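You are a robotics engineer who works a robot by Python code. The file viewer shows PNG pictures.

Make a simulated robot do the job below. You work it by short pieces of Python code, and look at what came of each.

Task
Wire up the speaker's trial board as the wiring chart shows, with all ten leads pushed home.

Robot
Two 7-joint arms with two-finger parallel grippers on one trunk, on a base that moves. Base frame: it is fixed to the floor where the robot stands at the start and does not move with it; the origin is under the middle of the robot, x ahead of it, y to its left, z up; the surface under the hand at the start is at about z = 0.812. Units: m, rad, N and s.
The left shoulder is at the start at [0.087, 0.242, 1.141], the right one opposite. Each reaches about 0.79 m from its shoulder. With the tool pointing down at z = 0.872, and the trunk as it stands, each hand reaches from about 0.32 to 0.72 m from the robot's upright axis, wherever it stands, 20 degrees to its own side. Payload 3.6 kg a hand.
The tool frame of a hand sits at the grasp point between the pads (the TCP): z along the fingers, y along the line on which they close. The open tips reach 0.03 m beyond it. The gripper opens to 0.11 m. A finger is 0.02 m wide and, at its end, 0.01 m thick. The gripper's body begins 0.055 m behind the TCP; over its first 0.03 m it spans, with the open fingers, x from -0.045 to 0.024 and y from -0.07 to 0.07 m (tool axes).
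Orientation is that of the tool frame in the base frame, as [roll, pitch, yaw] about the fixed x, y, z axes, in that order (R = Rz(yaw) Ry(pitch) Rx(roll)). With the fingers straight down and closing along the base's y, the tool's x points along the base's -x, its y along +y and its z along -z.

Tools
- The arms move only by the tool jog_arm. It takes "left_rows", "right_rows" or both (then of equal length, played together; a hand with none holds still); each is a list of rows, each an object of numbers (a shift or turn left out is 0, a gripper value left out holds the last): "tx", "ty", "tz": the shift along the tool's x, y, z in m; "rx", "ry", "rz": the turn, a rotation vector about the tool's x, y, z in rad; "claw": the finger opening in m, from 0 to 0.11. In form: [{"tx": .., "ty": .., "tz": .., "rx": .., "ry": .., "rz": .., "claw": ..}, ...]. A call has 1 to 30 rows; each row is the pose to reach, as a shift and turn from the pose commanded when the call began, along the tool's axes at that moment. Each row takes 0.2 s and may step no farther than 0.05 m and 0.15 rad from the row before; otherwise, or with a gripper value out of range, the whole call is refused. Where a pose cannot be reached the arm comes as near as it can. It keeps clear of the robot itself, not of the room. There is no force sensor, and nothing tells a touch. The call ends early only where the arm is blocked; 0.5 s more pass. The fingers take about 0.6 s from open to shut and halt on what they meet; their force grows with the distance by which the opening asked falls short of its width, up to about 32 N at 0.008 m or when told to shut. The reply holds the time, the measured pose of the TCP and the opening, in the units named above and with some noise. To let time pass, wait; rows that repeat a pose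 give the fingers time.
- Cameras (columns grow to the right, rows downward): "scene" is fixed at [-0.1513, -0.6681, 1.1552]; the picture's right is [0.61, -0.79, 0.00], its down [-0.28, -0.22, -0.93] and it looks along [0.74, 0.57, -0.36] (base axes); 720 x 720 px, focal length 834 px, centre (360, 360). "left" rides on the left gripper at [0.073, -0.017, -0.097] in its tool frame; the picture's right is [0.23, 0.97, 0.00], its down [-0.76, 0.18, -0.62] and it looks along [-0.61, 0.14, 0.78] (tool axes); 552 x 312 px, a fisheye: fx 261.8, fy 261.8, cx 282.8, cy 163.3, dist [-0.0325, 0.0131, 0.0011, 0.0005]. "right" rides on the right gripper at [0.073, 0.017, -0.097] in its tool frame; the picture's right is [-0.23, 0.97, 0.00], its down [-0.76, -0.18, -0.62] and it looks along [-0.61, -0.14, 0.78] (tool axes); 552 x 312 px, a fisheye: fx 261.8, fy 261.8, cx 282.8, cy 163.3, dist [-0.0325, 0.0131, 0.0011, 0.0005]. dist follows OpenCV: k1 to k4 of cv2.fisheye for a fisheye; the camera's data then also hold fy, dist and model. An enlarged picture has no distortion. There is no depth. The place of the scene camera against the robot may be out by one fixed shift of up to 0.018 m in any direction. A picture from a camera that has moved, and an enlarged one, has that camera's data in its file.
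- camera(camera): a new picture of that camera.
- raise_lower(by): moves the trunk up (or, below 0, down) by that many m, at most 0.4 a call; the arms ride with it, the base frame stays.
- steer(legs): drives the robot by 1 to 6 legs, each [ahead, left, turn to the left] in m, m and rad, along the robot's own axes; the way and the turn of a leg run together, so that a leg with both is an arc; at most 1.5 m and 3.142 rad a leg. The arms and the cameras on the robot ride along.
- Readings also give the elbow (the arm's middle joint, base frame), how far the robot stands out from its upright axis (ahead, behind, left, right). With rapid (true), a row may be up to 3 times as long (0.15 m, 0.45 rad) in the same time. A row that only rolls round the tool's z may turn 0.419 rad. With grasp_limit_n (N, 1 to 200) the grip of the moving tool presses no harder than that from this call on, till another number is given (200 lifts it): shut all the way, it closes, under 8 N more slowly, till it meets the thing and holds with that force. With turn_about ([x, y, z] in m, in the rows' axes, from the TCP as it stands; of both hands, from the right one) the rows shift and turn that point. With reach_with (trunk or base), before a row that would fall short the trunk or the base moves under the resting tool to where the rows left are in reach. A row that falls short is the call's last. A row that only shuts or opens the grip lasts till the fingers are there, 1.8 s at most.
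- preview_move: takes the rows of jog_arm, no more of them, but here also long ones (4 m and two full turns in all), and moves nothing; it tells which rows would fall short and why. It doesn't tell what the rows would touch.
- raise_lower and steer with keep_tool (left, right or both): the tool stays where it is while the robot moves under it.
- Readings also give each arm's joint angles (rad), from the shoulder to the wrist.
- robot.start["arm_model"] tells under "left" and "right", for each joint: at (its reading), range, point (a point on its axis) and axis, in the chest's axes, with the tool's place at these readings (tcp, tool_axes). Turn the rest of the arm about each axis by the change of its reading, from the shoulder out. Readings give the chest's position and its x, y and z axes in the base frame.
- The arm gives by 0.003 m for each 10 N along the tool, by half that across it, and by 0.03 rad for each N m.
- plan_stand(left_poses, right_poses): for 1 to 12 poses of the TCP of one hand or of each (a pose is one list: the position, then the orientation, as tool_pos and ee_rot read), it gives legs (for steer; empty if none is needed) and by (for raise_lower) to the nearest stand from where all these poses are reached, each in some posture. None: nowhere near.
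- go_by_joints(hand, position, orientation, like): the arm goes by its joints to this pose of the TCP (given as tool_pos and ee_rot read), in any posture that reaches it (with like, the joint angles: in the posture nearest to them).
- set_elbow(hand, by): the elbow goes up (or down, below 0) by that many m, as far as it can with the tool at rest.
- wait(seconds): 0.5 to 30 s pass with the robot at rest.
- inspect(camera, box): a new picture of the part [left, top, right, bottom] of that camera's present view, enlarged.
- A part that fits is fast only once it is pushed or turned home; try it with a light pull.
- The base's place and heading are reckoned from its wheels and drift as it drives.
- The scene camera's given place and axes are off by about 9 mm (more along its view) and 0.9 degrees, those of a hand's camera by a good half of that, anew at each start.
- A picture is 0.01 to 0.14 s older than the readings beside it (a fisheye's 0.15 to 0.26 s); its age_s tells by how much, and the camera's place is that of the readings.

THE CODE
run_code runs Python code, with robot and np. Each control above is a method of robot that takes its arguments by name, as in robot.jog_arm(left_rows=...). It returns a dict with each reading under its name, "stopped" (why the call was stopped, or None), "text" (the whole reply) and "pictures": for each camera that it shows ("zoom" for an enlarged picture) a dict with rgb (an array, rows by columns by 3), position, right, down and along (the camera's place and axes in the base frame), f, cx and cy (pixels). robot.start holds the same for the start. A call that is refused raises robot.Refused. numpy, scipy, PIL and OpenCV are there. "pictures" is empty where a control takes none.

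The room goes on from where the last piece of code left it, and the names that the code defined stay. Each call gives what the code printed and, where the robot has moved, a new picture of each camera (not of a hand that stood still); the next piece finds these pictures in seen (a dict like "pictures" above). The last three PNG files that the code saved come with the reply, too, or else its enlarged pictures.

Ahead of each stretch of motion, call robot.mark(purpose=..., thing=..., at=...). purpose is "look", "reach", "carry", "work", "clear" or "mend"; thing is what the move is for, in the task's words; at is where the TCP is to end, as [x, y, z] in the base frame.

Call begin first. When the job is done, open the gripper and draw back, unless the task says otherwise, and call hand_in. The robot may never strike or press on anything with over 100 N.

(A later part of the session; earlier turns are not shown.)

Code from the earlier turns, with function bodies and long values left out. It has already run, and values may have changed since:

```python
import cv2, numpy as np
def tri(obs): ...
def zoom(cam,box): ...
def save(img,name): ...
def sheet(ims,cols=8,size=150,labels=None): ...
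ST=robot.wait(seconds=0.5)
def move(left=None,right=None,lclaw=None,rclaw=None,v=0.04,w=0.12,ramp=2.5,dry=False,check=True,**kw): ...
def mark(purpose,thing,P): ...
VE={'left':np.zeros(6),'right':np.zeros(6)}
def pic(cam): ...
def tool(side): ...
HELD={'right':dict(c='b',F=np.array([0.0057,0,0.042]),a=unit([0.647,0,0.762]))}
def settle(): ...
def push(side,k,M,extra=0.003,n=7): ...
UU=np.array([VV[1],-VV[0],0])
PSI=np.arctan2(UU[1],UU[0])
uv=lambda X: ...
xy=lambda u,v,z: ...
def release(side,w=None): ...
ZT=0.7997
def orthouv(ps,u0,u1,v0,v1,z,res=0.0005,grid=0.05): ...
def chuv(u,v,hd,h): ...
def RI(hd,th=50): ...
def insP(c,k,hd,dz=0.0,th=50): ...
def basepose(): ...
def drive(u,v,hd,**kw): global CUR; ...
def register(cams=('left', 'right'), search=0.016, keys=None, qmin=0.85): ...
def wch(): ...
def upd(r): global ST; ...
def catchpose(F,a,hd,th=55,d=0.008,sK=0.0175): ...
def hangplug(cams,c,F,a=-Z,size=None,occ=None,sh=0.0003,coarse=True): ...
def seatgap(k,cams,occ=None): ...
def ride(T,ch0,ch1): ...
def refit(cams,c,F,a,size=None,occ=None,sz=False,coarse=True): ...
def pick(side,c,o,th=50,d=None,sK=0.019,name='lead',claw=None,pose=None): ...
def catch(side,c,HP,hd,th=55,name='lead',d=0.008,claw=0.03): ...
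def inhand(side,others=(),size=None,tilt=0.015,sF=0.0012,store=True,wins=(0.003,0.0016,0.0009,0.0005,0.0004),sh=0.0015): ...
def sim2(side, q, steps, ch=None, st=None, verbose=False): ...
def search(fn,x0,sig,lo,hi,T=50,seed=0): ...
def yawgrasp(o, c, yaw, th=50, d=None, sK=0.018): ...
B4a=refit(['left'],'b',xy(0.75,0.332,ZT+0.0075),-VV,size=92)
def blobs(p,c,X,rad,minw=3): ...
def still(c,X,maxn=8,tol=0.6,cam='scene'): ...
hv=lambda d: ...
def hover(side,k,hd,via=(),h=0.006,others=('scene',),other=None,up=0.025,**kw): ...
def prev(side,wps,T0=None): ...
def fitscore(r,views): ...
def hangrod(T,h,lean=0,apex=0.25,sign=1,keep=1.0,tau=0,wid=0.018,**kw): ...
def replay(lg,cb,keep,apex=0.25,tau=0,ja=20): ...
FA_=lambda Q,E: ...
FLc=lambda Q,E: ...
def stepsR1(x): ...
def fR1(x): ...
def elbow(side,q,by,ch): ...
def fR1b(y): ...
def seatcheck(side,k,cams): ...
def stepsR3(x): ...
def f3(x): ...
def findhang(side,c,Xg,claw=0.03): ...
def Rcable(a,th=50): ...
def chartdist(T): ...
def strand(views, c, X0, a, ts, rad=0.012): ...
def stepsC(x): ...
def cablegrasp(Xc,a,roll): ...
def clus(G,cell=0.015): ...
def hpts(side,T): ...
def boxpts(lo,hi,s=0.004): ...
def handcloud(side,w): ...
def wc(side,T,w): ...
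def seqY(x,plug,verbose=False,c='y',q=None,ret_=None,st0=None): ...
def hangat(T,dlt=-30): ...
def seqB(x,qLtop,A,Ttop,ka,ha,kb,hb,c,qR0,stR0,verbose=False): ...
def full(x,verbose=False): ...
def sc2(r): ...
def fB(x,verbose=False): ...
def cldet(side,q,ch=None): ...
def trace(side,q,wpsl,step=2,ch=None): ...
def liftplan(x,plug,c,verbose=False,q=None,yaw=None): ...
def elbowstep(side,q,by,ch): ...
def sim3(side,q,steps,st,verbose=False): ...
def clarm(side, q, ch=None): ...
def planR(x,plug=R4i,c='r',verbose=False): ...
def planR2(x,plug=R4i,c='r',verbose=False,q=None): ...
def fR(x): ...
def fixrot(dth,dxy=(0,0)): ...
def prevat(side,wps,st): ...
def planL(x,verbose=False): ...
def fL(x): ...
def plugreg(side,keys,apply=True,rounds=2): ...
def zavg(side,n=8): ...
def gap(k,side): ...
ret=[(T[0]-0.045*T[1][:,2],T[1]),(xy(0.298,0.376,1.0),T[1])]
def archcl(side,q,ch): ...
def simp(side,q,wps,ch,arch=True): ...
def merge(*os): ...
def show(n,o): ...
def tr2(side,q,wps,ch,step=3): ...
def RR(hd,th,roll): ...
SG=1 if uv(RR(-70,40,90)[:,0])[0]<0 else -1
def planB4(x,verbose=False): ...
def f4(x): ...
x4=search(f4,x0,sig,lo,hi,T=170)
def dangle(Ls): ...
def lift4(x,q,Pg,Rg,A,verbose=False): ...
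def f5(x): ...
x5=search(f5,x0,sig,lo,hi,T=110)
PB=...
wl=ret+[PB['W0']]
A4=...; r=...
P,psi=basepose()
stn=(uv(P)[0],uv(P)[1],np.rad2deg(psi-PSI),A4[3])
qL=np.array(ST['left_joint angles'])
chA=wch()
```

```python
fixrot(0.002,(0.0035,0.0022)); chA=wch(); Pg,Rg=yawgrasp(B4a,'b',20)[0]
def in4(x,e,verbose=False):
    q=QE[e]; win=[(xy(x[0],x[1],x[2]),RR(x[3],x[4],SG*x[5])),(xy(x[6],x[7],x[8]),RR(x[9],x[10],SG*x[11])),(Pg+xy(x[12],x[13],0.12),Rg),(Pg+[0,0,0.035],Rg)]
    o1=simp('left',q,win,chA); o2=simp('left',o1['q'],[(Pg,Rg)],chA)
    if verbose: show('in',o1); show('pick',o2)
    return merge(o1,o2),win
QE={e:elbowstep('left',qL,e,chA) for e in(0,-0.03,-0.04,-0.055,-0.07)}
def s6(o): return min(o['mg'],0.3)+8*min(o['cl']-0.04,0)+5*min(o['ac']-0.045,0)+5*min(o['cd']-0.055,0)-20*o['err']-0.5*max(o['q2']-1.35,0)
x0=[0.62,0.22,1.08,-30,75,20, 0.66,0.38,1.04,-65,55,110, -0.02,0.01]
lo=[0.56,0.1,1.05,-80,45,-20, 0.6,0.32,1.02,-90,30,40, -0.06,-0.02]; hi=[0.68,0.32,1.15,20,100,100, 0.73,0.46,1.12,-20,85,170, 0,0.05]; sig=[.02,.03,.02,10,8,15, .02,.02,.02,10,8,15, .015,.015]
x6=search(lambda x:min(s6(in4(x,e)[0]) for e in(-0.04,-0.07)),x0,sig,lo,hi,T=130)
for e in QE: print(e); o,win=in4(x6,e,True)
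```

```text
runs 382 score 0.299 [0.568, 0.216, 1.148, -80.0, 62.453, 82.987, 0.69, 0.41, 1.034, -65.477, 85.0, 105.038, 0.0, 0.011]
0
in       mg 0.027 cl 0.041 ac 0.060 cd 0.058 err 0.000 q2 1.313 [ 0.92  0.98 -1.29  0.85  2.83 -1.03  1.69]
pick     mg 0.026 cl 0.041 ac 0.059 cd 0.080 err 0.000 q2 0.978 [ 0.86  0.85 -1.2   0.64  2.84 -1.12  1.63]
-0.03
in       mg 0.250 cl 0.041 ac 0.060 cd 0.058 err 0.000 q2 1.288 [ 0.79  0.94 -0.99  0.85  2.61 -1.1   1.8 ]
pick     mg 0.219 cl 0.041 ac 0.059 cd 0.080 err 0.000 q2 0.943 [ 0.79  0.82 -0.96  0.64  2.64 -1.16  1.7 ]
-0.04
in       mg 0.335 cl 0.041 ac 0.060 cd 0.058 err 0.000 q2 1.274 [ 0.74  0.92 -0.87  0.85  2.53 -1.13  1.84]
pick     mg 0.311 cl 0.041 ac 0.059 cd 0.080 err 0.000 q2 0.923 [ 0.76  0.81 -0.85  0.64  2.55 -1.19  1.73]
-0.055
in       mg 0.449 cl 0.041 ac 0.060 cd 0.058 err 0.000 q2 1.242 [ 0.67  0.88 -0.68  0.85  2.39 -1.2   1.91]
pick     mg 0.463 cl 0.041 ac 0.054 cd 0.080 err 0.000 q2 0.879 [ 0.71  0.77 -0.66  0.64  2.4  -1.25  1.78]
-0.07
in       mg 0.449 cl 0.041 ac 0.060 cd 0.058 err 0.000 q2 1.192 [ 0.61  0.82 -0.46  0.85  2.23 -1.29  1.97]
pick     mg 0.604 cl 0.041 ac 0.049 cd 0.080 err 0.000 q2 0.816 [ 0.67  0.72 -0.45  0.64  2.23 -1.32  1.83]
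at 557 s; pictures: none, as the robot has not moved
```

```python
mark('reach','last blue speaker lead',Pg+[0,0,0.035]); r=upd(robot.set_elbow(hand='left',by=-0.055)); print(r['stopped'],ST['left_joint angles'])
o,win=in4(x6,-0.055); win[-1]=(win[-1][0]+xy(-0.004,0,0),Rg); o=simp('left',np.array(ST['left_joint angles']),win,wch()); show('in',o)
if o['cl']>0.035 and o['ac']>0.04 and o['mg']>0.2:
    r=move(left=win,lclaw=0.032,v=0.035,ramp=(2.5,6)); settle(); print(cldet('left',np.array(ST['left_joint angles'])))
```

```text
None [1.428, 0.155, -1.199, 1.304, 1.986, -2.234, 1.806]
in       mg 0.449 cl 0.042 ac 0.056 cd 0.058 err 0.000 q2 1.246 [ 0.66  0.9  -0.7   0.88  2.4  -1.18  1.9 ]
left P [0.7966 0.2051 0.8627] z [ 0.0867 -0.7605 -0.6435] grip 0.0326 q [0.66, 0.916, -0.719, 0.913, 2.414, -1.154, 1.911] elb [0.5204, 0.4347, 1.095]
   err mm [-0.4008 -1.1482 -0.7805] rot mrad [ 1.092  -1.4791 -1.3668]
(np.float64(0.031), 'back wall', 13, array([0.79, 0.41, 0.92]))
at 566 s; pictures: scene, left
```

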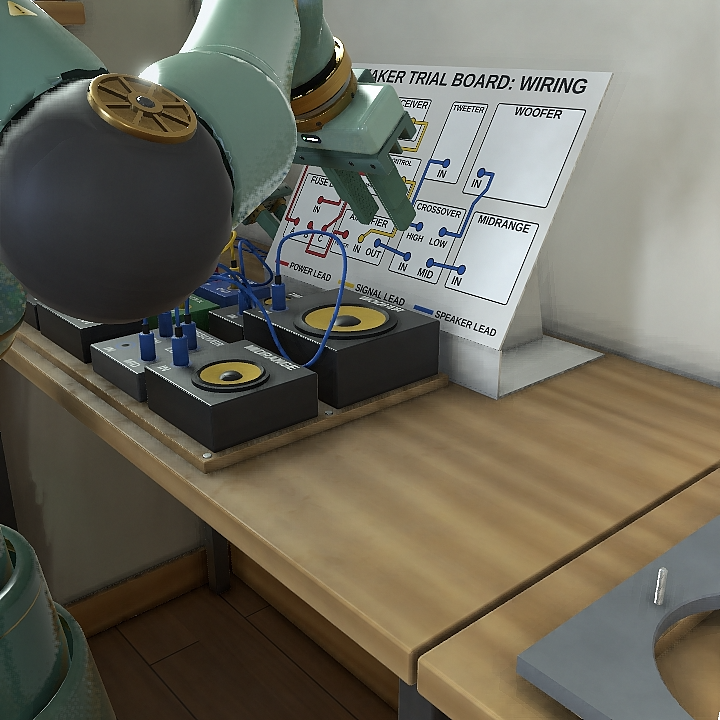

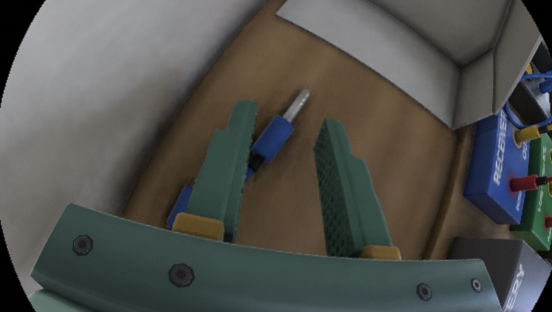

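```python
o=refit(['left'],'b',B4a['F'],B4a['a'],size=150,sz=True)
pl=pic('left'); im=orthouv([pl],0.68,0.84,0.26,0.46,ZT+0.004,res=0.0003,grid=0.02); save(im,'v.png'); print(np.rad2deg(np.arctan2(uv(o['a'])[0],-uv(o['a'])[1])))
```

```text
b [0.7469 0.3261 0.8072] [-0.112 -0.994  0.   ] ['134/0.02/0.00'] {'r': np.float64(0.007425673557385896), 'L': np.float64(0.027453084069536237), 'pr': np.float64(0.0031394347689501527), 'pl': np.float64(0.02955444080412534)}
-6.408851674617382
at 566 s; pictures: fit.png, v.png
```

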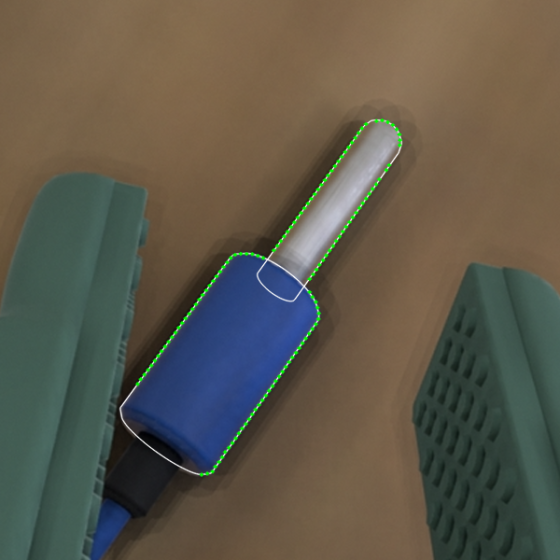

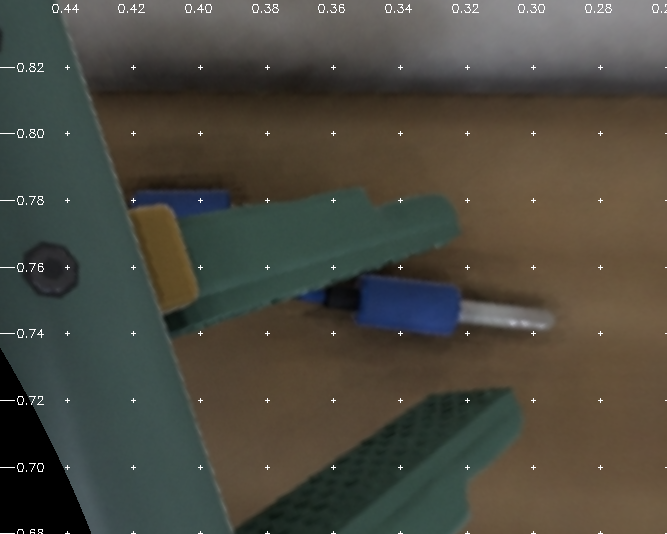

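```python
pose,og=yawgrasp(o,'b',20); X=wc('left',pose,0.031); print(uv(pose[0]),'max u',(X@UU).max(),'min z',X[:,2].min()); show('pick',simp('left',np.array(ST['left_joint angles']),[pose],wch())); print(prev('left',[pose]))
if (X@UU).max()<0.81:
    oh=pick('left','b',og,name='last blue speaker lead',claw=0.031,pose=pose); print(ST['left_joint angles'])
```

```text
[0.744  0.3598 0.8285] max u 0.8058108828919983 min z 0.8015071646233953
pick     mg 0.405 cl 0.036 ac 0.054 cd 0.076 err 0.000 q2 0.916 [ 0.82  0.7  -0.71  0.44  2.45 -1.39  1.7 ]
every row is in reach
left grip 0.0133
in tool [0.0077 0.0006 0.0414] [0.6399 0.031  0.7678] was [0.0058 0.     0.04  ] [0.6428 0.     0.766 ] ['83/0.04/-0.02'] []
[0.792, 0.731, -0.707, 0.517, 2.443, -1.367, 1.733]
at 568 s; pictures: scene, left, fit.png
```

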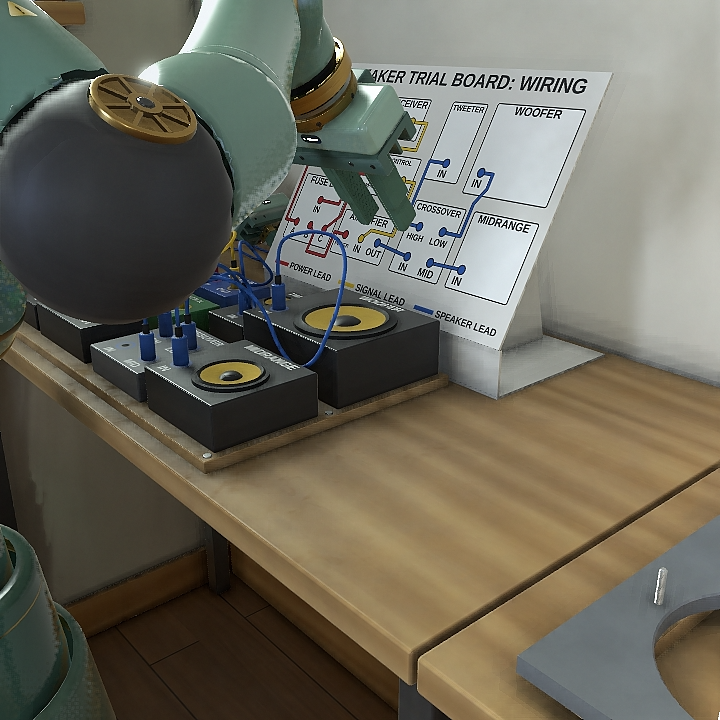

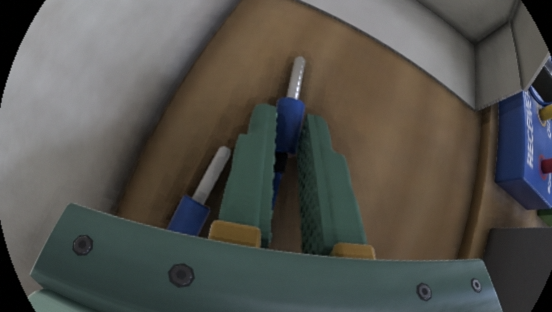

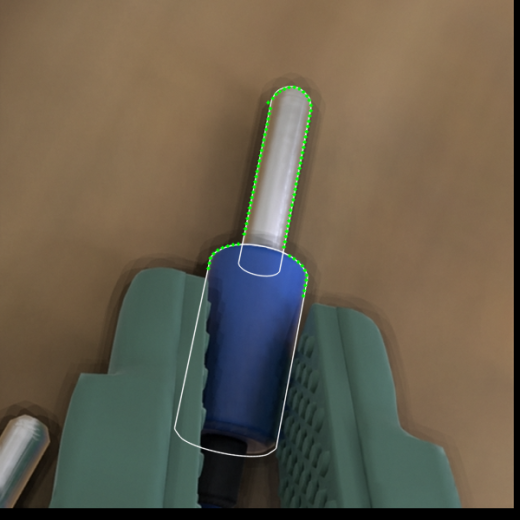

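```python
T=tool('left'); qP=np.array(ST['left_joint angles']); qR=np.array(ST['right_joint angles'])
def f5(x):
    o,_,_=lift4(x,qP,T[0],T[1],stn); return 0.6*min(o['mg'],0.3)+0.4*np.mean(np.minimum(o['mgs'],0.3))+8*min(o['cl']-0.036,0)+5*min(o['ac']-0.05,0)+5*min(o['cd']-0.06,0)-20*o['err']-0.5*max(o['q2']-1.3,0)+3*min(o['d']-0.06,0)
lo=[0.25,-0.07,-0.02, 0.6,0.34,1.02,-90,25,0, 0, 0.58,0.33,-90,30,0, 0.56,0.33,-70]; hi=[0.27,-0.01,0.06, 0.73,0.52,1.2,10,85,170, 0.0, 0.72,0.52,10,85,100, 0.68,0.55,10]
sig=[.02,.015,.015, .02,.03,.03,10,8,15, 0, .02,.03,10,8,15, .02,.03,10]
x0=np.clip(x5,lo,hi); x0[3]=0.68; x0[11]=0.39
x5=search(f5,x0,sig,lo,hi,T=70); o,L1,L2=lift4(x5,qP,T[0],T[1],stn,True); qT=o['q']; A5=stn[:3]+(x5[0],)
for B5 in [(-0.01,-0.03,10,x5[0]),(-0.01,0.0,8,x5[0]),(-0.02,0.02,5,x5[0])]:
    print(B5); l,r,F=seqB(list(B5)+[52,0.45,0.30,1.10,-25],qT,A5,L2[-1],'AO',-4,'XI',0,'b',qR,A5,True)
```

```text
runs 291 score 0.297 [0.27, -0.01, 0.06, 0.667, 0.362, 1.133, -86.902, 85.0, 143.481, 0.0, 0.651, 0.36, -20.53, 66.723, 13.708, 0.605, 0.348, -1.174]
L1       mg 0.354 cl 0.038 ac 0.060 cd 0.067 err 0.000 q2 1.219 [ 1.36  1.15 -0.98  1.66  2.39 -2.32  2.65]
[ 1.32  1.11 -1.    1.58  2.36 -2.32  2.62]
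L2       mg 0.359 cl 0.093 ac 0.298 cd 0.136 err 0.000 q2 1.236 [ 1.41  0.3  -0.57  1.86  2.21 -2.45  1.32]
0.06619935633611951
(-0.01, -0.03, 10, np.float64(0.27))
  base   err 0.0000 mg 9.00 cl 0.319 q2 0.00 [ 1.41  0.3  -0.57  1.86  2.21 -2.45  1.32] tcp [0.425 0.111 1.475] elb [0.27 0.34 1.38]
  go     err 0.0000 mg 0.41 cl 0.268 q2 0.36 [ 0.3   0.15  0.11  1.81  1.14 -1.85  0.  ] tcp [0.45 0.3  1.1 ] elb [0.09 0.28 1.13]
  go     err 0.0000 mg 0.28 cl 0.276 q2 0.15 [-0.27 -0.08 -0.08  1.7   0.29 -0.85 -0.04] tcp [0.328 0.195 0.889] elb [-0.07  0.18  1.11]
  base   err 0.0000 mg 9.00 cl 9.000 q2 0.00 [ 0.73  0.86 -0.84  2.34  1.17 -1.61  1.13] tcp [ 0.442 -0.11   1.212] elb [ 0.26 -0.45  1.26]
  go     err 0.0000 mg 0.17 cl 9.000 q2 0.86 [ 0.72  0.37 -1.09  1.85  0.97 -1.5   0.89] tcp [0.433 0.045 1.086] elb [ 0.28 -0.31  1.19]
  go     err 0.0000 mg 0.19 cl 9.000 q2 0.37 [ 0.38 -0.21 -1.32  1.02  0.11 -1.51  2.03] tcp [0.323 0.115 0.881] elb [ 0.16 -0.15  1.14]
plug hangs [0.444 0.059 1.05 ]
(-0.01, 0.0, 8, np.float64(0.27))
  base   err 0.0000 mg 9.00 cl 0.302 q2 0.00 [ 1.41  0.3  -0.57  1.86  2.21 -2.45  1.32] tcp [0.43  0.126 1.475] elb [0.28 0.36 1.38]
  go     err 0.0000 mg 0.41 cl 0.246 q2 0.37 [ 0.25  0.16  0.06  1.89  1.1  -1.83  0.08] tcp [0.45 0.3  1.1 ] elb [0.08 0.31 1.12]
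  go     err 0.0000 mg 0.29 cl 0.276 q2 0.16 [-0.3  -0.07 -0.16  1.72  0.16 -0.83  0.12] tcp [0.328 0.195 0.889] elb [-0.07  0.21  1.11]
  base   err 0.0000 mg 9.00 cl 9.000 q2 0.00 [ 0.73  0.86 -0.84  2.34  1.17 -1.61  1.13] tcp [ 0.439 -0.096  1.212] elb [ 0.25 -0.43  1.26]
  go     err 0.0000 mg 0.17 cl 9.000 q2 0.86 [ 0.72  0.38 -1.09  1.84  1.   -1.48  0.84] tcp [0.435 0.059 1.086] elb [ 0.27 -0.3   1.19]
  go     err 0.0000 mg 0.28 cl 9.000 q2 0.38 [ 0.34 -0.12 -1.31  1.14  0.11 -1.53  1.99] tcp [0.323 0.115 0.881] elb [ 0.15 -0.15  1.13]
plug hangs [0.447 0.073 1.05 ]
(-0.02, 0.02, 5, np.float64(0.27))
  base   err 0.0000 mg 9.00 cl 0.298 q2 0.00 [ 1.41  0.3  -0.57  1.86  2.21 -2.45  1.32] tcp [0.426 0.123 1.475] elb [0.29 0.37 1.38]
  go     err 0.0000 mg 0.39 cl 0.236 q2 0.37 [ 0.22  0.18  0.05  1.92  1.07 -1.8   0.14] tcp [0.45 0.3  1.1 ] elb [0.08 0.33 1.12]
  go     err 0.0000 mg 0.30 cl 0.276 q2 0.18 [-0.3  -0.06 -0.19  1.71  0.07 -0.83  0.25] tcp [0.328 0.195 0.889] elb [-0.07  0.23  1.11]
  base   err 0.0000 mg 9.00 cl 9.000 q2 0.00 [ 0.73  0.86 -0.84  2.34  1.17 -1.61  1.13] tcp [ 0.424 -0.099  1.212] elb [ 0.21 -0.43  1.26]
  go     err 0.0000 mg 0.17 cl 9.000 q2 0.86 [ 0.73  0.39 -1.09  1.83  1.03 -1.45  0.76] tcp [0.429 0.055 1.086] elb [ 0.25 -0.29  1.2 ]
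  go     err 0.0000 mg 0.30 cl 9.000 q2 0.39 [ 0.34 -0.1  -1.31  1.17  0.1  -1.49  1.92] tcp [0.323 0.115 0.881] elb [ 0.14 -0.15  1.12]
plug hangs [0.44  0.069 1.05 ]
at 568 s; pictures: none, as the robot has not moved
```

```python
mark('carry','last blue speaker lead',L2[-1][0]); r=move(left=L1,v=0.035,ramp=(3,3))
if r and not r['stopped']:
    r=upd(robot.raise_lower(by=float(x5[0]-stn[3]))); print(r['stopped']); stn=A5
    q=np.array(ST['left_joint angles']); print(q,uv(tool('left')[0])); o=simp('left',q,L2,wch()); show('L2',o); print(dangle([tool('left')]+L2))
```

```text
left P [0.725  0.2187 1.1332] z [-0.012  -0.0873 -0.9961] grip 0.0133 q [1.368, 1.164, -0.97, 1.667, 2.403, -2.332, 2.662] elb [0.5528, 0.4627, 1.2334]
   err mm [-1.5003  0.7768  0.3203] rot mrad [-1.1625 -1.2061 -0.7049]
None
[ 1.571  1.131 -1.34   1.546  2.351 -2.129  2.489] [0.6662 0.3608 1.2853]
L2       mg 0.385 cl 0.093 ac 0.298 cd 0.136 err 0.000 q2 1.313 [ 1.59  0.49 -0.84  1.83  2.13 -2.02  1.08]
0.06632966319906053
at 576 s; pictures: scene, right, left
```

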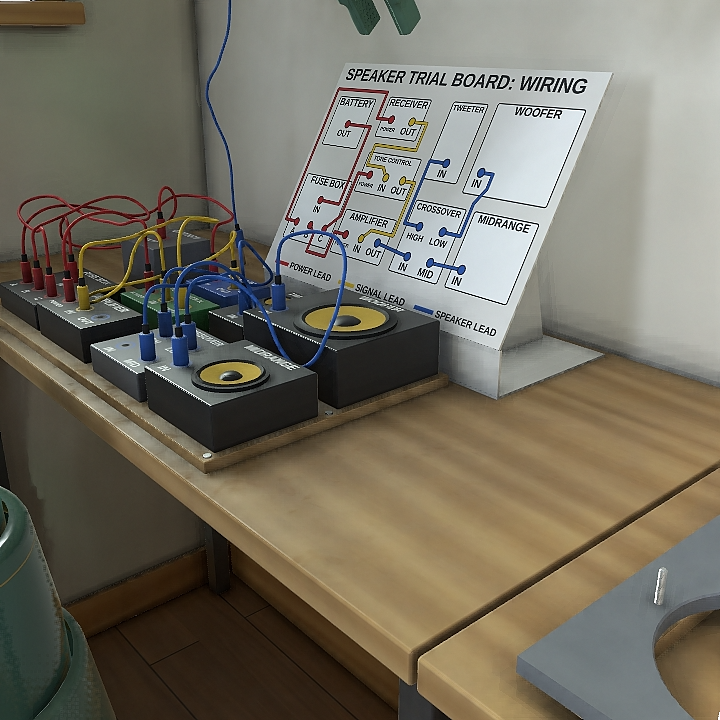

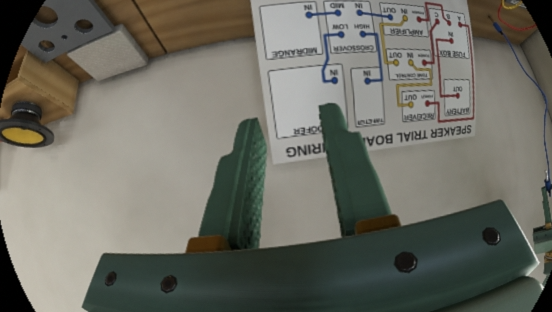

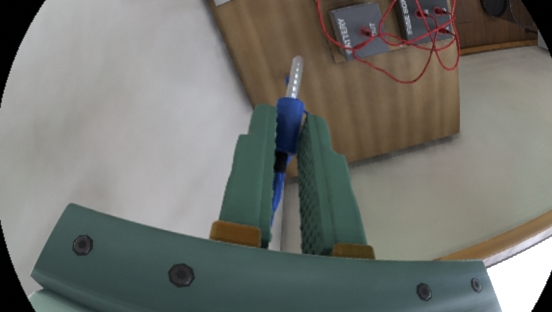

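```python
L2b=[L2[0],(L2[1][0]+xy(0.015,0.015,0.012),L2[1][1]),(xy(0.555,0.07,1.48),RI(-66))]; o=simp('left',np.array(ST['left_joint angles']),L2b,wch()); show('L2',o); print(dangle([tool('left')]+L2b))
if o['mg']>0.15 and o['err']<0.002: r=move(left=L2b,v=0.03,ramp=(3,8))
```

```text
L2       mg 0.451 cl 0.093 ac 0.298 cd 0.136 err 0.000 q2 1.312 [ 1.6   0.58 -0.84  1.85  2.15 -2.02  1.1 ]
0.06636696758622118
left P [ 0.5577 -0.0439  1.4803] z [ 0.1364 -0.6268 -0.7671] grip 0.0134 q [1.625, 0.586, -0.867, 1.847, 2.15, -1.995, 1.082] elb [0.5739, 0.3026, 1.4424]
   err mm [0.1142 0.8265 0.2578] rot mrad [ 1.9223 -0.8268 -0.6467]
at 585 s; pictures: scene, left
```

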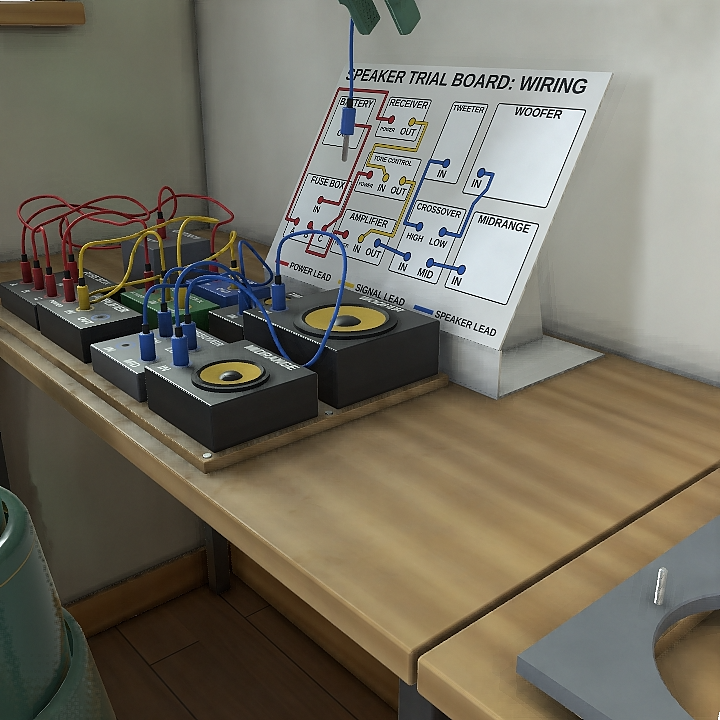

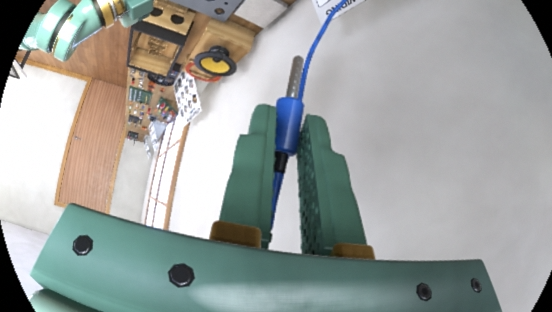

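```python
qT=np.array(ST['left_joint angles']); qR=np.array(ST['right_joint angles']); h5=stn[3]
for B5 in [(-0.01,0.0,8,h5),(-0.025,0.01,6,h5)]:
    print(B5); l,r,F=seqB(list(B5)+[52,0.45,0.32,1.12,-25],qT,stn,tool('left'),'AO',-4,'XI',0,'b',qR,stn,True)
    Ib=insP('b','XI',0,th=55); Ia=insP('b','AO',-4)
    print(prevat('right',[(xy(0.44,0.07,1.09),RI(52,55)),(Ib[0]+[0,0,0.12],Ib[1]),(Ib[0]-[0,0,0.006],Ib[1])],B5))
    print(prevat('left',[(xy(0.45,0.32,1.12),RI(-25)),(Ia[0]+[0,0,0.12],Ia[1]),(Ia[0]-[0,0,0.006],Ia[1])],B5))
```

```text
(-0.01, 0.0, 8, np.float64(0.27))
  base   err 0.0000 mg 9.00 cl 0.250 q2 0.00 [ 1.62  0.59 -0.87  1.85  2.15 -2.    1.08] tcp [0.436 0.162 1.483] elb [0.24 0.43 1.44]
  go     err 0.0000 mg 0.43 cl 0.131 q2 0.91 [ 0.51  0.9  -0.64  1.89  1.27 -1.19  0.42] tcp [0.45 0.32 1.12] elb [0.08 0.49 1.24]
  go     err 0.0000 mg 0.41 cl 0.131 q2 0.90 [-0.01  0.48 -0.83  1.72  0.03 -0.95  1.13] tcp [0.328 0.195 0.889] elb [-0.01  0.37  1.13]
  base   err 0.0000 mg 9.00 cl 9.000 q2 0.00 [ 0.76  0.86 -0.93  2.25  1.18 -1.52  1.1 ] tcp [ 0.449 -0.095  1.183] elb [ 0.25 -0.43  1.26]
  go     err 0.0000 mg 0.26 cl 9.000 q2 0.86 [ 0.8   0.29 -1.16  1.75  0.99 -1.47  0.89] tcp [0.438 0.095 1.091] elb [ 0.29 -0.27  1.2 ]
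  go     err 0.0000 mg 0.29 cl 9.000 q2 0.29 [ 0.38 -0.12 -1.37  1.14  0.17 -1.55  2.04] tcp [0.323 0.115 0.881] elb [ 0.16 -0.15  1.13]
plug hangs [0.449 0.109 1.055]
every row is in reach
every row is in reach
(-0.025, 0.01, 6, np.float64(0.27))
  base   err 0.0000 mg 9.00 cl 0.249 q2 0.00 [ 1.62  0.59 -0.87  1.85  2.15 -2.    1.08] tcp [0.426 0.157 1.483] elb [0.24 0.44 1.44]
  go     err 0.0000 mg 0.43 cl 0.124 q2 0.91 [ 0.52  0.9  -0.65  1.88  1.25 -1.18  0.45] tcp [0.45 0.32 1.12] elb [0.08 0.5  1.24]
  go     err 0.0000 mg 0.42 cl 0.124 q2 0.90 [ 0.02  0.47 -0.84  1.7   0.03 -0.98  1.18] tcp [0.328 0.195 0.889] elb [-0.01  0.38  1.13]
  base   err 0.0000 mg 9.00 cl 9.000 q2 0.00 [ 0.76  0.86 -0.93  2.25  1.18 -1.52  1.1 ] tcp [ 0.431 -0.101  1.183] elb [ 0.22 -0.43  1.26]
  go     err 0.0000 mg 0.26 cl 9.000 q2 0.86 [ 0.8   0.3  -1.16  1.75  1.01 -1.45  0.84] tcp [0.427 0.088 1.091] elb [ 0.27 -0.27  1.2 ]
  go     err 0.0000 mg 0.29 cl 9.000 q2 0.30 [ 0.4  -0.11 -1.36  1.12  0.16 -1.5   1.98] tcp [0.323 0.115 0.881] elb [ 0.15 -0.15  1.13]
plug hangs [0.438 0.103 1.055]
every row is in reach
every row is in reach
at 588 s; pictures: scene
```

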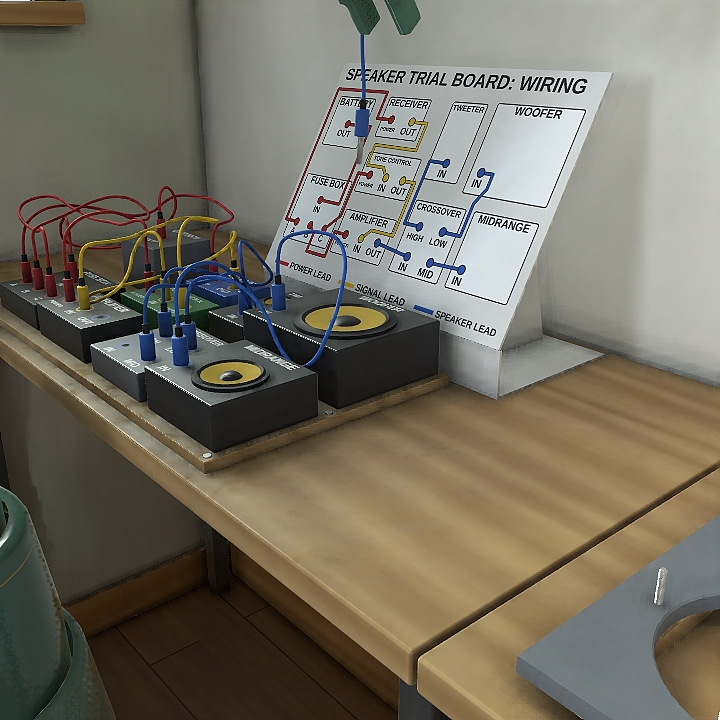

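```python
B5=(-0.008,0.008,7,h5); Tt=ride(tool('left'),wch(),chuv(*B5)); mark('carry','last blue speaker lead',Tt[0])
r=drive(*B5[:3]); print(r['stopped']); stn=B5; fixrot(0.024*np.deg2rad(26.5))
upd(robot.wait(seconds=1.0)); T=tool('left'); print(uv(T[0]),uv(tool('right')[0]))
o=register(['right'],search=0.016,qmin=0.75); print([x['k'] for x in o])
```

```text
leg [-0.0834 -0.1324] 0.4657086306526139 now [-0.0071  0.0046  0.    ] 7.95512796624841
None
[0.4354 0.1647 1.4793] [ 0.4457 -0.0917  1.1804]
too few rings
[]
at 593 s; pictures: scene, right, left
```

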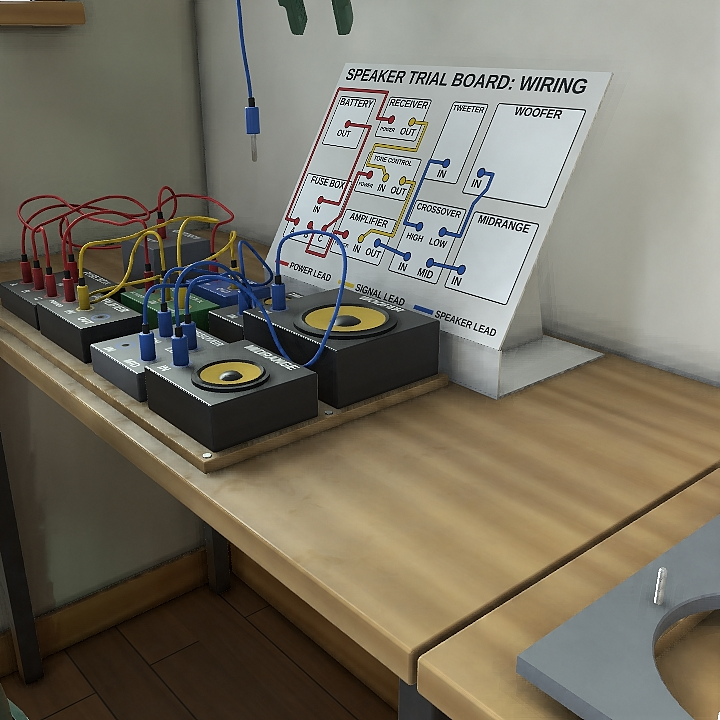

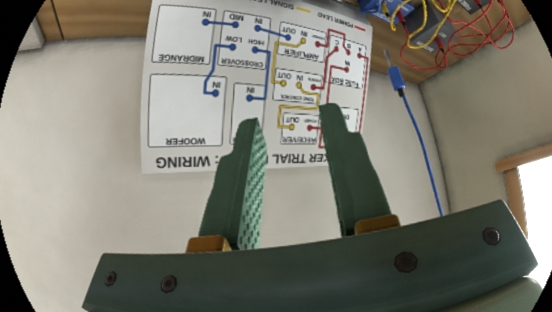

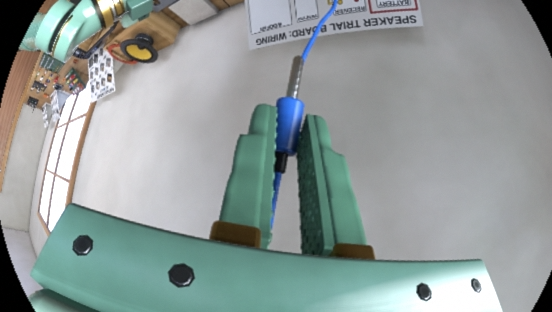

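```python
A_,B_=plugreg('right',['BAT','RP','RO','FI','FA'],apply=False)
c=still('b',xy(0.49,0.12,1.065),maxn=5)
ps,pr_=pic('scene'),pic('right'); b=[x for x in blobs(pr_,'b',xy(0.49,0.12,1.065),0.06) if x[2]>100]; print([(np.round(x[1],1),x[2]) for x in b])
X,res=tri([(ps,c),(pr_,b[0][1])]); print(uv(X),res)
```

```text
BAT [-1.7 -1.4 -0. ] ['82/0.27']
RP [-2.6 -2.1 -0. ] ['76/0.31']
RO [1.5 5.5 0. ] ['14/0.07']
t 596.8 [[240.0, 121.2], [239.5, 121.3], [239.5, 121.3]]
[(array([407. ,  74.9]), np.float64(312.3170578957767))]
[0.4966 0.1127 1.0651] [0.0004 0.0004]
at 597 s; pictures: scene, fit.png
```

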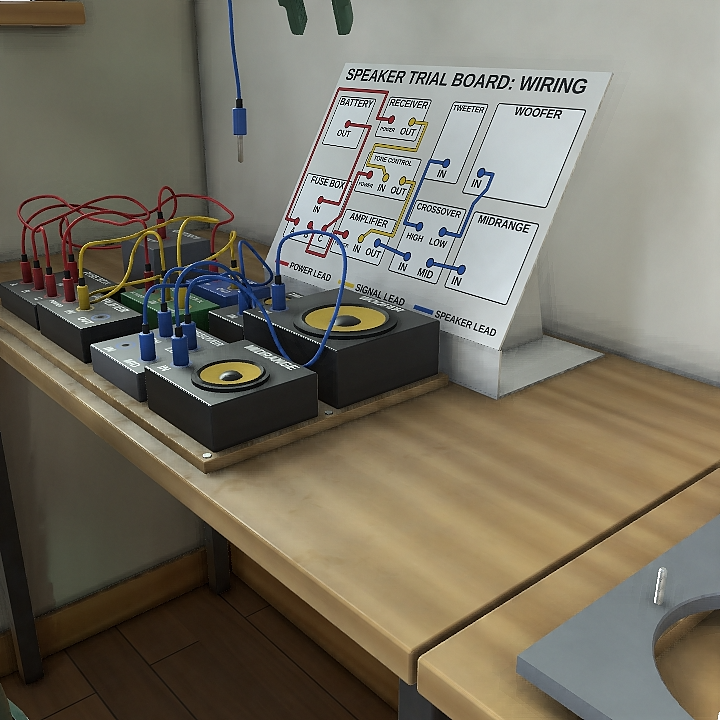

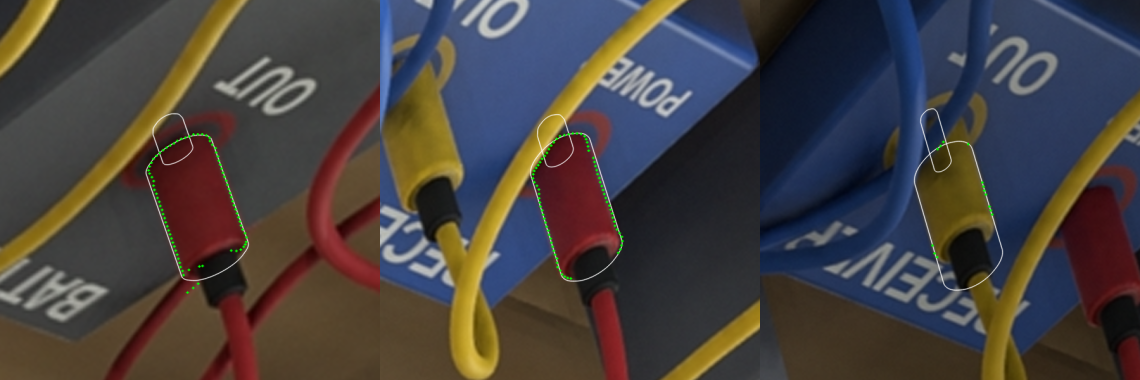

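```python
fixrot(0,(-0.002,-0.0012))
HP=hangplug(['scene','right'],'b',X-[0,0,0.014],size=110)
T=tool('left'); d_=uv(HP['F']-(T[0]+T[1]@HELD['left']['F'])); print('arch dir',np.rad2deg(np.arctan2(d_[1],d_[0])),d_)
hdc=55; Pc,Rc,_,_=catchpose(HP['F'],HP['a'],hdc,55,0.007); wr=[(Pc-0.09*hv(hdc)+xy(0,-0.01,0.015),Rc),(Pc-0.05*hv(hdc),Rc)]
Ib=insP('b','XI',0,th=55)
r=sim2('right',ST['right_joint angles'],[('go',wr),('go',[(Pc,Rc)]),('go',[(Ib[0]+[0,0,0.1],Ib[1]),Ib])],st=stn,verbose=True)
if r['err']<0.002 and abs(HP['a'][2])>0.98:
    VE['right']*=0; mark('reach','hanging plug of the last blue lead',wr[-1][0]); r=move(right=wr,rclaw=0.033,v=0.035,ramp=(2.5,4)); settle()
    HP=hangplug(['scene','right'],'b',HP['F'],HP['a'],size=130,occ=[(tool('right'),0.033)])
```

```text
[0.5007 0.1197 1.05  ] [-0.026  0.009 -1.   ] ['167/0.04/-0.11', '151/0.06/-0.11'] [-0.4  0.3 -0.1  0.   0.   0. ]
arch dir -35.91953700103047 [ 0.0471 -0.0341 -0.3926]
  go     err 0.0000 mg 0.26 cl 9.000 q2 0.86 [ 0.81  0.38 -1.12  1.72  1.12 -1.37  0.68] tcp [0.462 0.063 1.086] elb [ 0.29 -0.29  1.21]
  go     err 0.0000 mg 0.64 cl 9.000 q2 0.38 [ 0.88  0.23 -1.12  1.5   1.12 -1.33  0.61] tcp [0.491 0.104 1.086] elb [ 0.3  -0.24  1.22]
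  go     err 0.0000 mg 0.30 cl 9.000 q2 0.23 [ 0.37 -0.1  -1.35  1.17  0.15 -1.54  2.01] tcp [0.323 0.115 0.881] elb [ 0.16 -0.15  1.13]
right P [ 0.4663 -0.0324  1.0866] z [ 0.3976  0.4092 -0.8213] grip 0.0336 q [0.813, 0.387, -1.117, 1.724, 1.121, -1.361, 0.677] elb [0.2231, -0.3279, 1.21]
   err mm [ 0.6215 -0.1407  0.3461] rot mrad [ 3.2754 -1.8214  5.9091]
[0.5033 0.1217 1.0498] [-0.039 -0.01  -0.999] ['166/0.05/-0.09', '153/0.06/0.01'] [ 0.5 -0.5  0.1  0.   0.   0. ]
at 599 s; pictures: scene, right, fit.png
```

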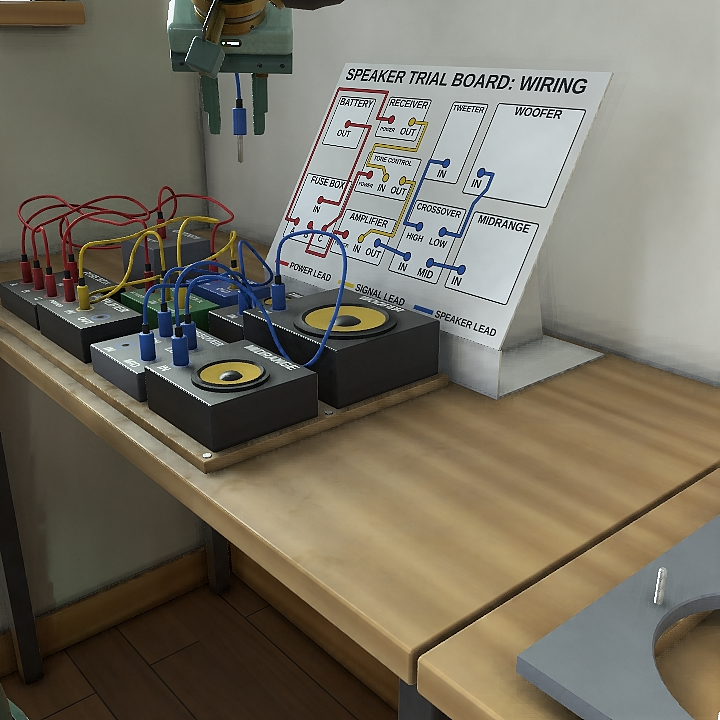

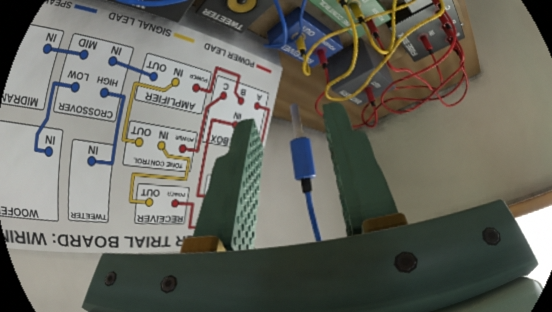

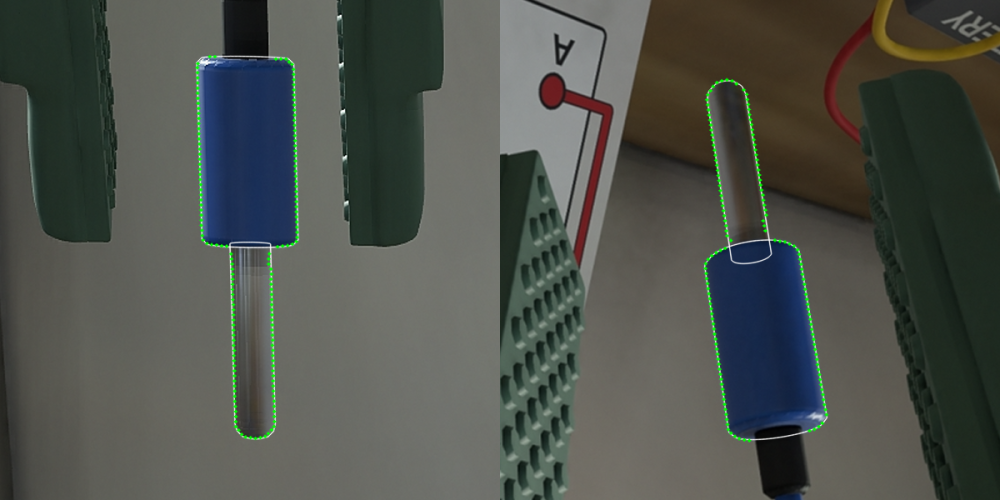

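```python
ok=catch('right','b',HP,hdc,name='blue lead, crossover end',d=0.007,claw=0.033); HELD['left']['name']='blue lead, amplifier end'
settle(); o=inhand('right',['scene'],tilt=0.04,sF=0.003,sh=0.0005)
```

```text
right grip 0.0132
in tool [ 0.0056 -0.      0.0407] [0.5698 0.0042 0.8218] was [0.0058 0.     0.04  ] [0.5736 0.     0.8192] ['79/0.02/0.09', '104/0.04/-0.12'] [ 0.1 -0.1  0.5]
at 602 s; pictures: scene, right, fit.png
```

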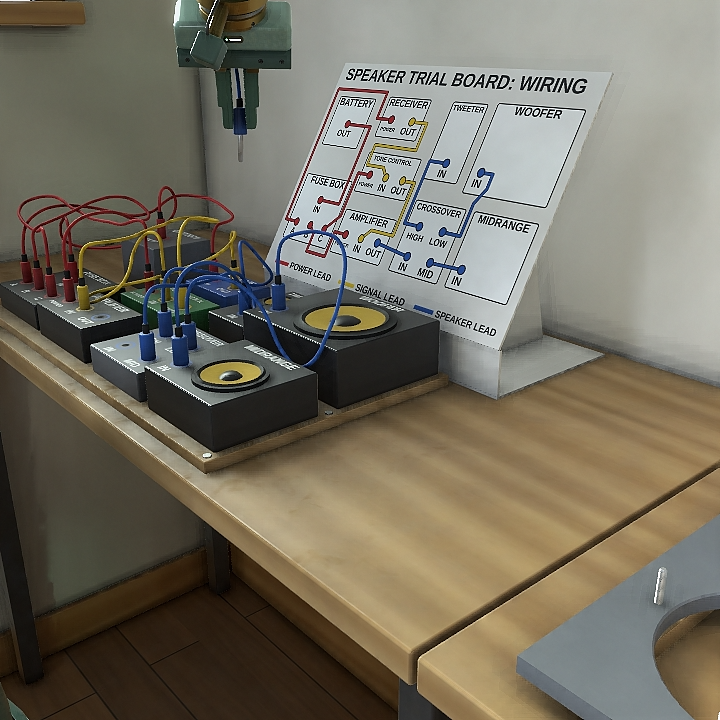

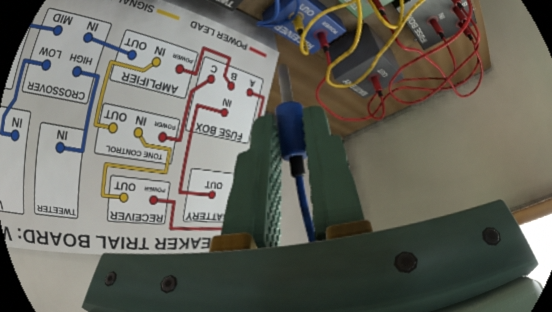

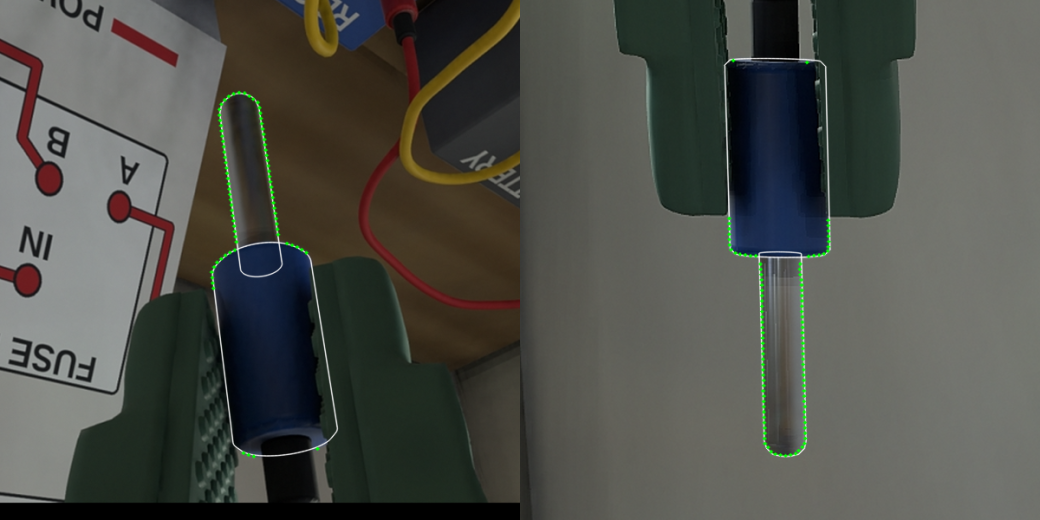

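```python
VE['right']*=0; VE['left']*=0
hold=[(xy(0.45,0.24,1.32),RI(-32)),(xy(0.44,0.28,1.11),RI(-22))]
M=hover('right','XI',0,via=[(xy(0.39,0.112,1.06),RI(20,55)),(xy(0.325,0.115,1.0),RI(0,55))],other=hold,h=0.005,up=0.03)
```

```text
go     err 0.0000 mg 0.35 cl 9.000 q2 0.22 [ 0.41 -0.05 -1.38  1.33  0.29 -1.71  2.06] tcp [0.322 0.115 0.916] elb [ 0.17 -0.17  1.13]
  go     err 0.0000 mg 0.42 cl 0.131 q2 0.86 [ 0.51  0.85 -0.74  1.99  1.09 -1.25  0.68] tcp [0.44 0.28 1.11] elb [0.09 0.49 1.23]
left P [0.488  0.1851 1.1103] z [ 0.5321 -0.3597 -0.7665] grip 0.0134 q [0.534, 0.862, -0.759, 1.997, 1.093, -1.237, 0.689] elb [0.1802, 0.4737, 1.2282]
   err mm [0.1232 0.7458 0.3433] rot mrad [-0.6007  1.1738 -3.5167]
right P [0.3401 0.0474 0.9143] z [ 0.5549 -0.114  -0.8241] grip 0.0132 q [0.393, -0.058, -1.358, 1.335, 0.267, -1.7, 2.033] elb [0.1307, -0.1818, 1.128]
   err mm [ 0.9806  0.7633 -1.6129] rot mrad [ 2.9881  3.4649 -0.3653]
loc ['AO', 'XI'] [-0.   0.6  0.6  0.4 -0.2  0.6] res [0.01 0.01]
right ring q 0.93 off [-0. -0.  0.]
scene ring q 0.95 off [ 0.03 -0.09  0.  ]
along the ray: -1.6 mm [81, 95, 116, 131, 217, 581, 642, 278, 135, 113, 105, 105, 97, 102, 94, 100, 95, 98, 76, 65, 62]
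tip - socket mm [-0.71  2.22  4.91] axis [-0.0003  0.0094 -1.    ] in tool [0.0061 0.     0.0406] [0.5685 0.0064 0.8227] was [ 0.0056 -0.      0.0407] ['68/0.08/-0.04', '100/0.04/-0.03'] [ 0.02 -0.    0.03]
at 606 s; pictures: scene, right, left, meas.png
```

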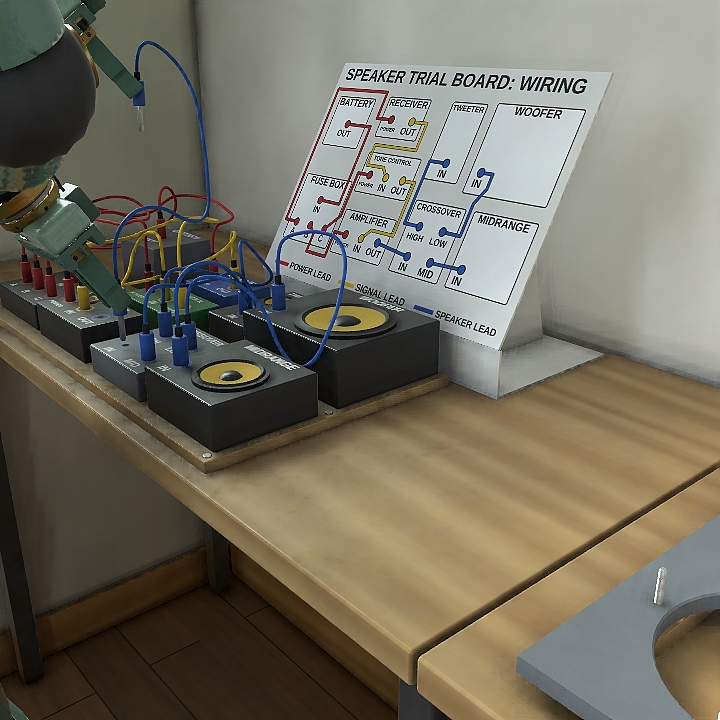

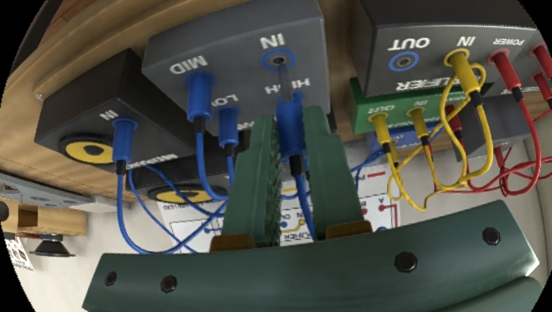

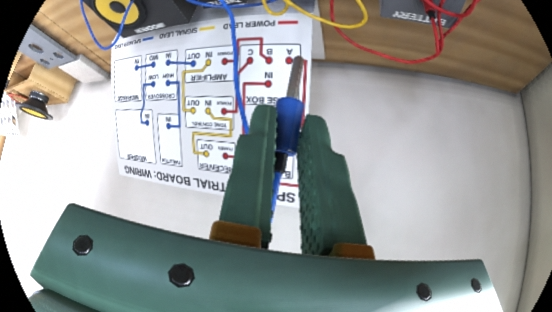

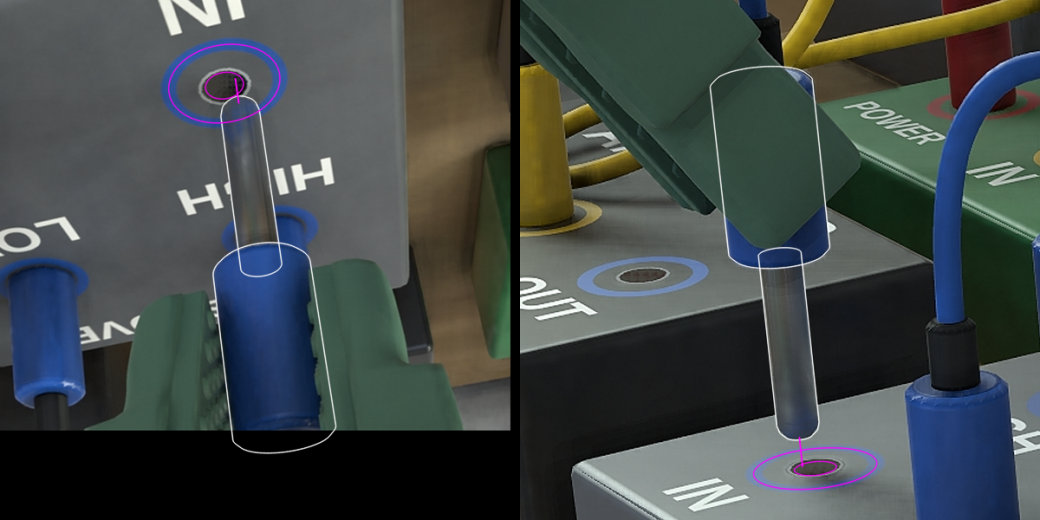

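```python
r=push('right','XI',M,extra=0.006,n=7)
seatcheck('right','XI',['scene'])
```

```text
asked [  0.6836  -1.5885 -40.9519] reading moved [  0.5  -1.  -34.2] grip 0.0132
XI scene F - socket [-0.11  0.08 -0.34] ['31/0.06/-0.11']
at 609 s; pictures: scene, right, seat.png
```

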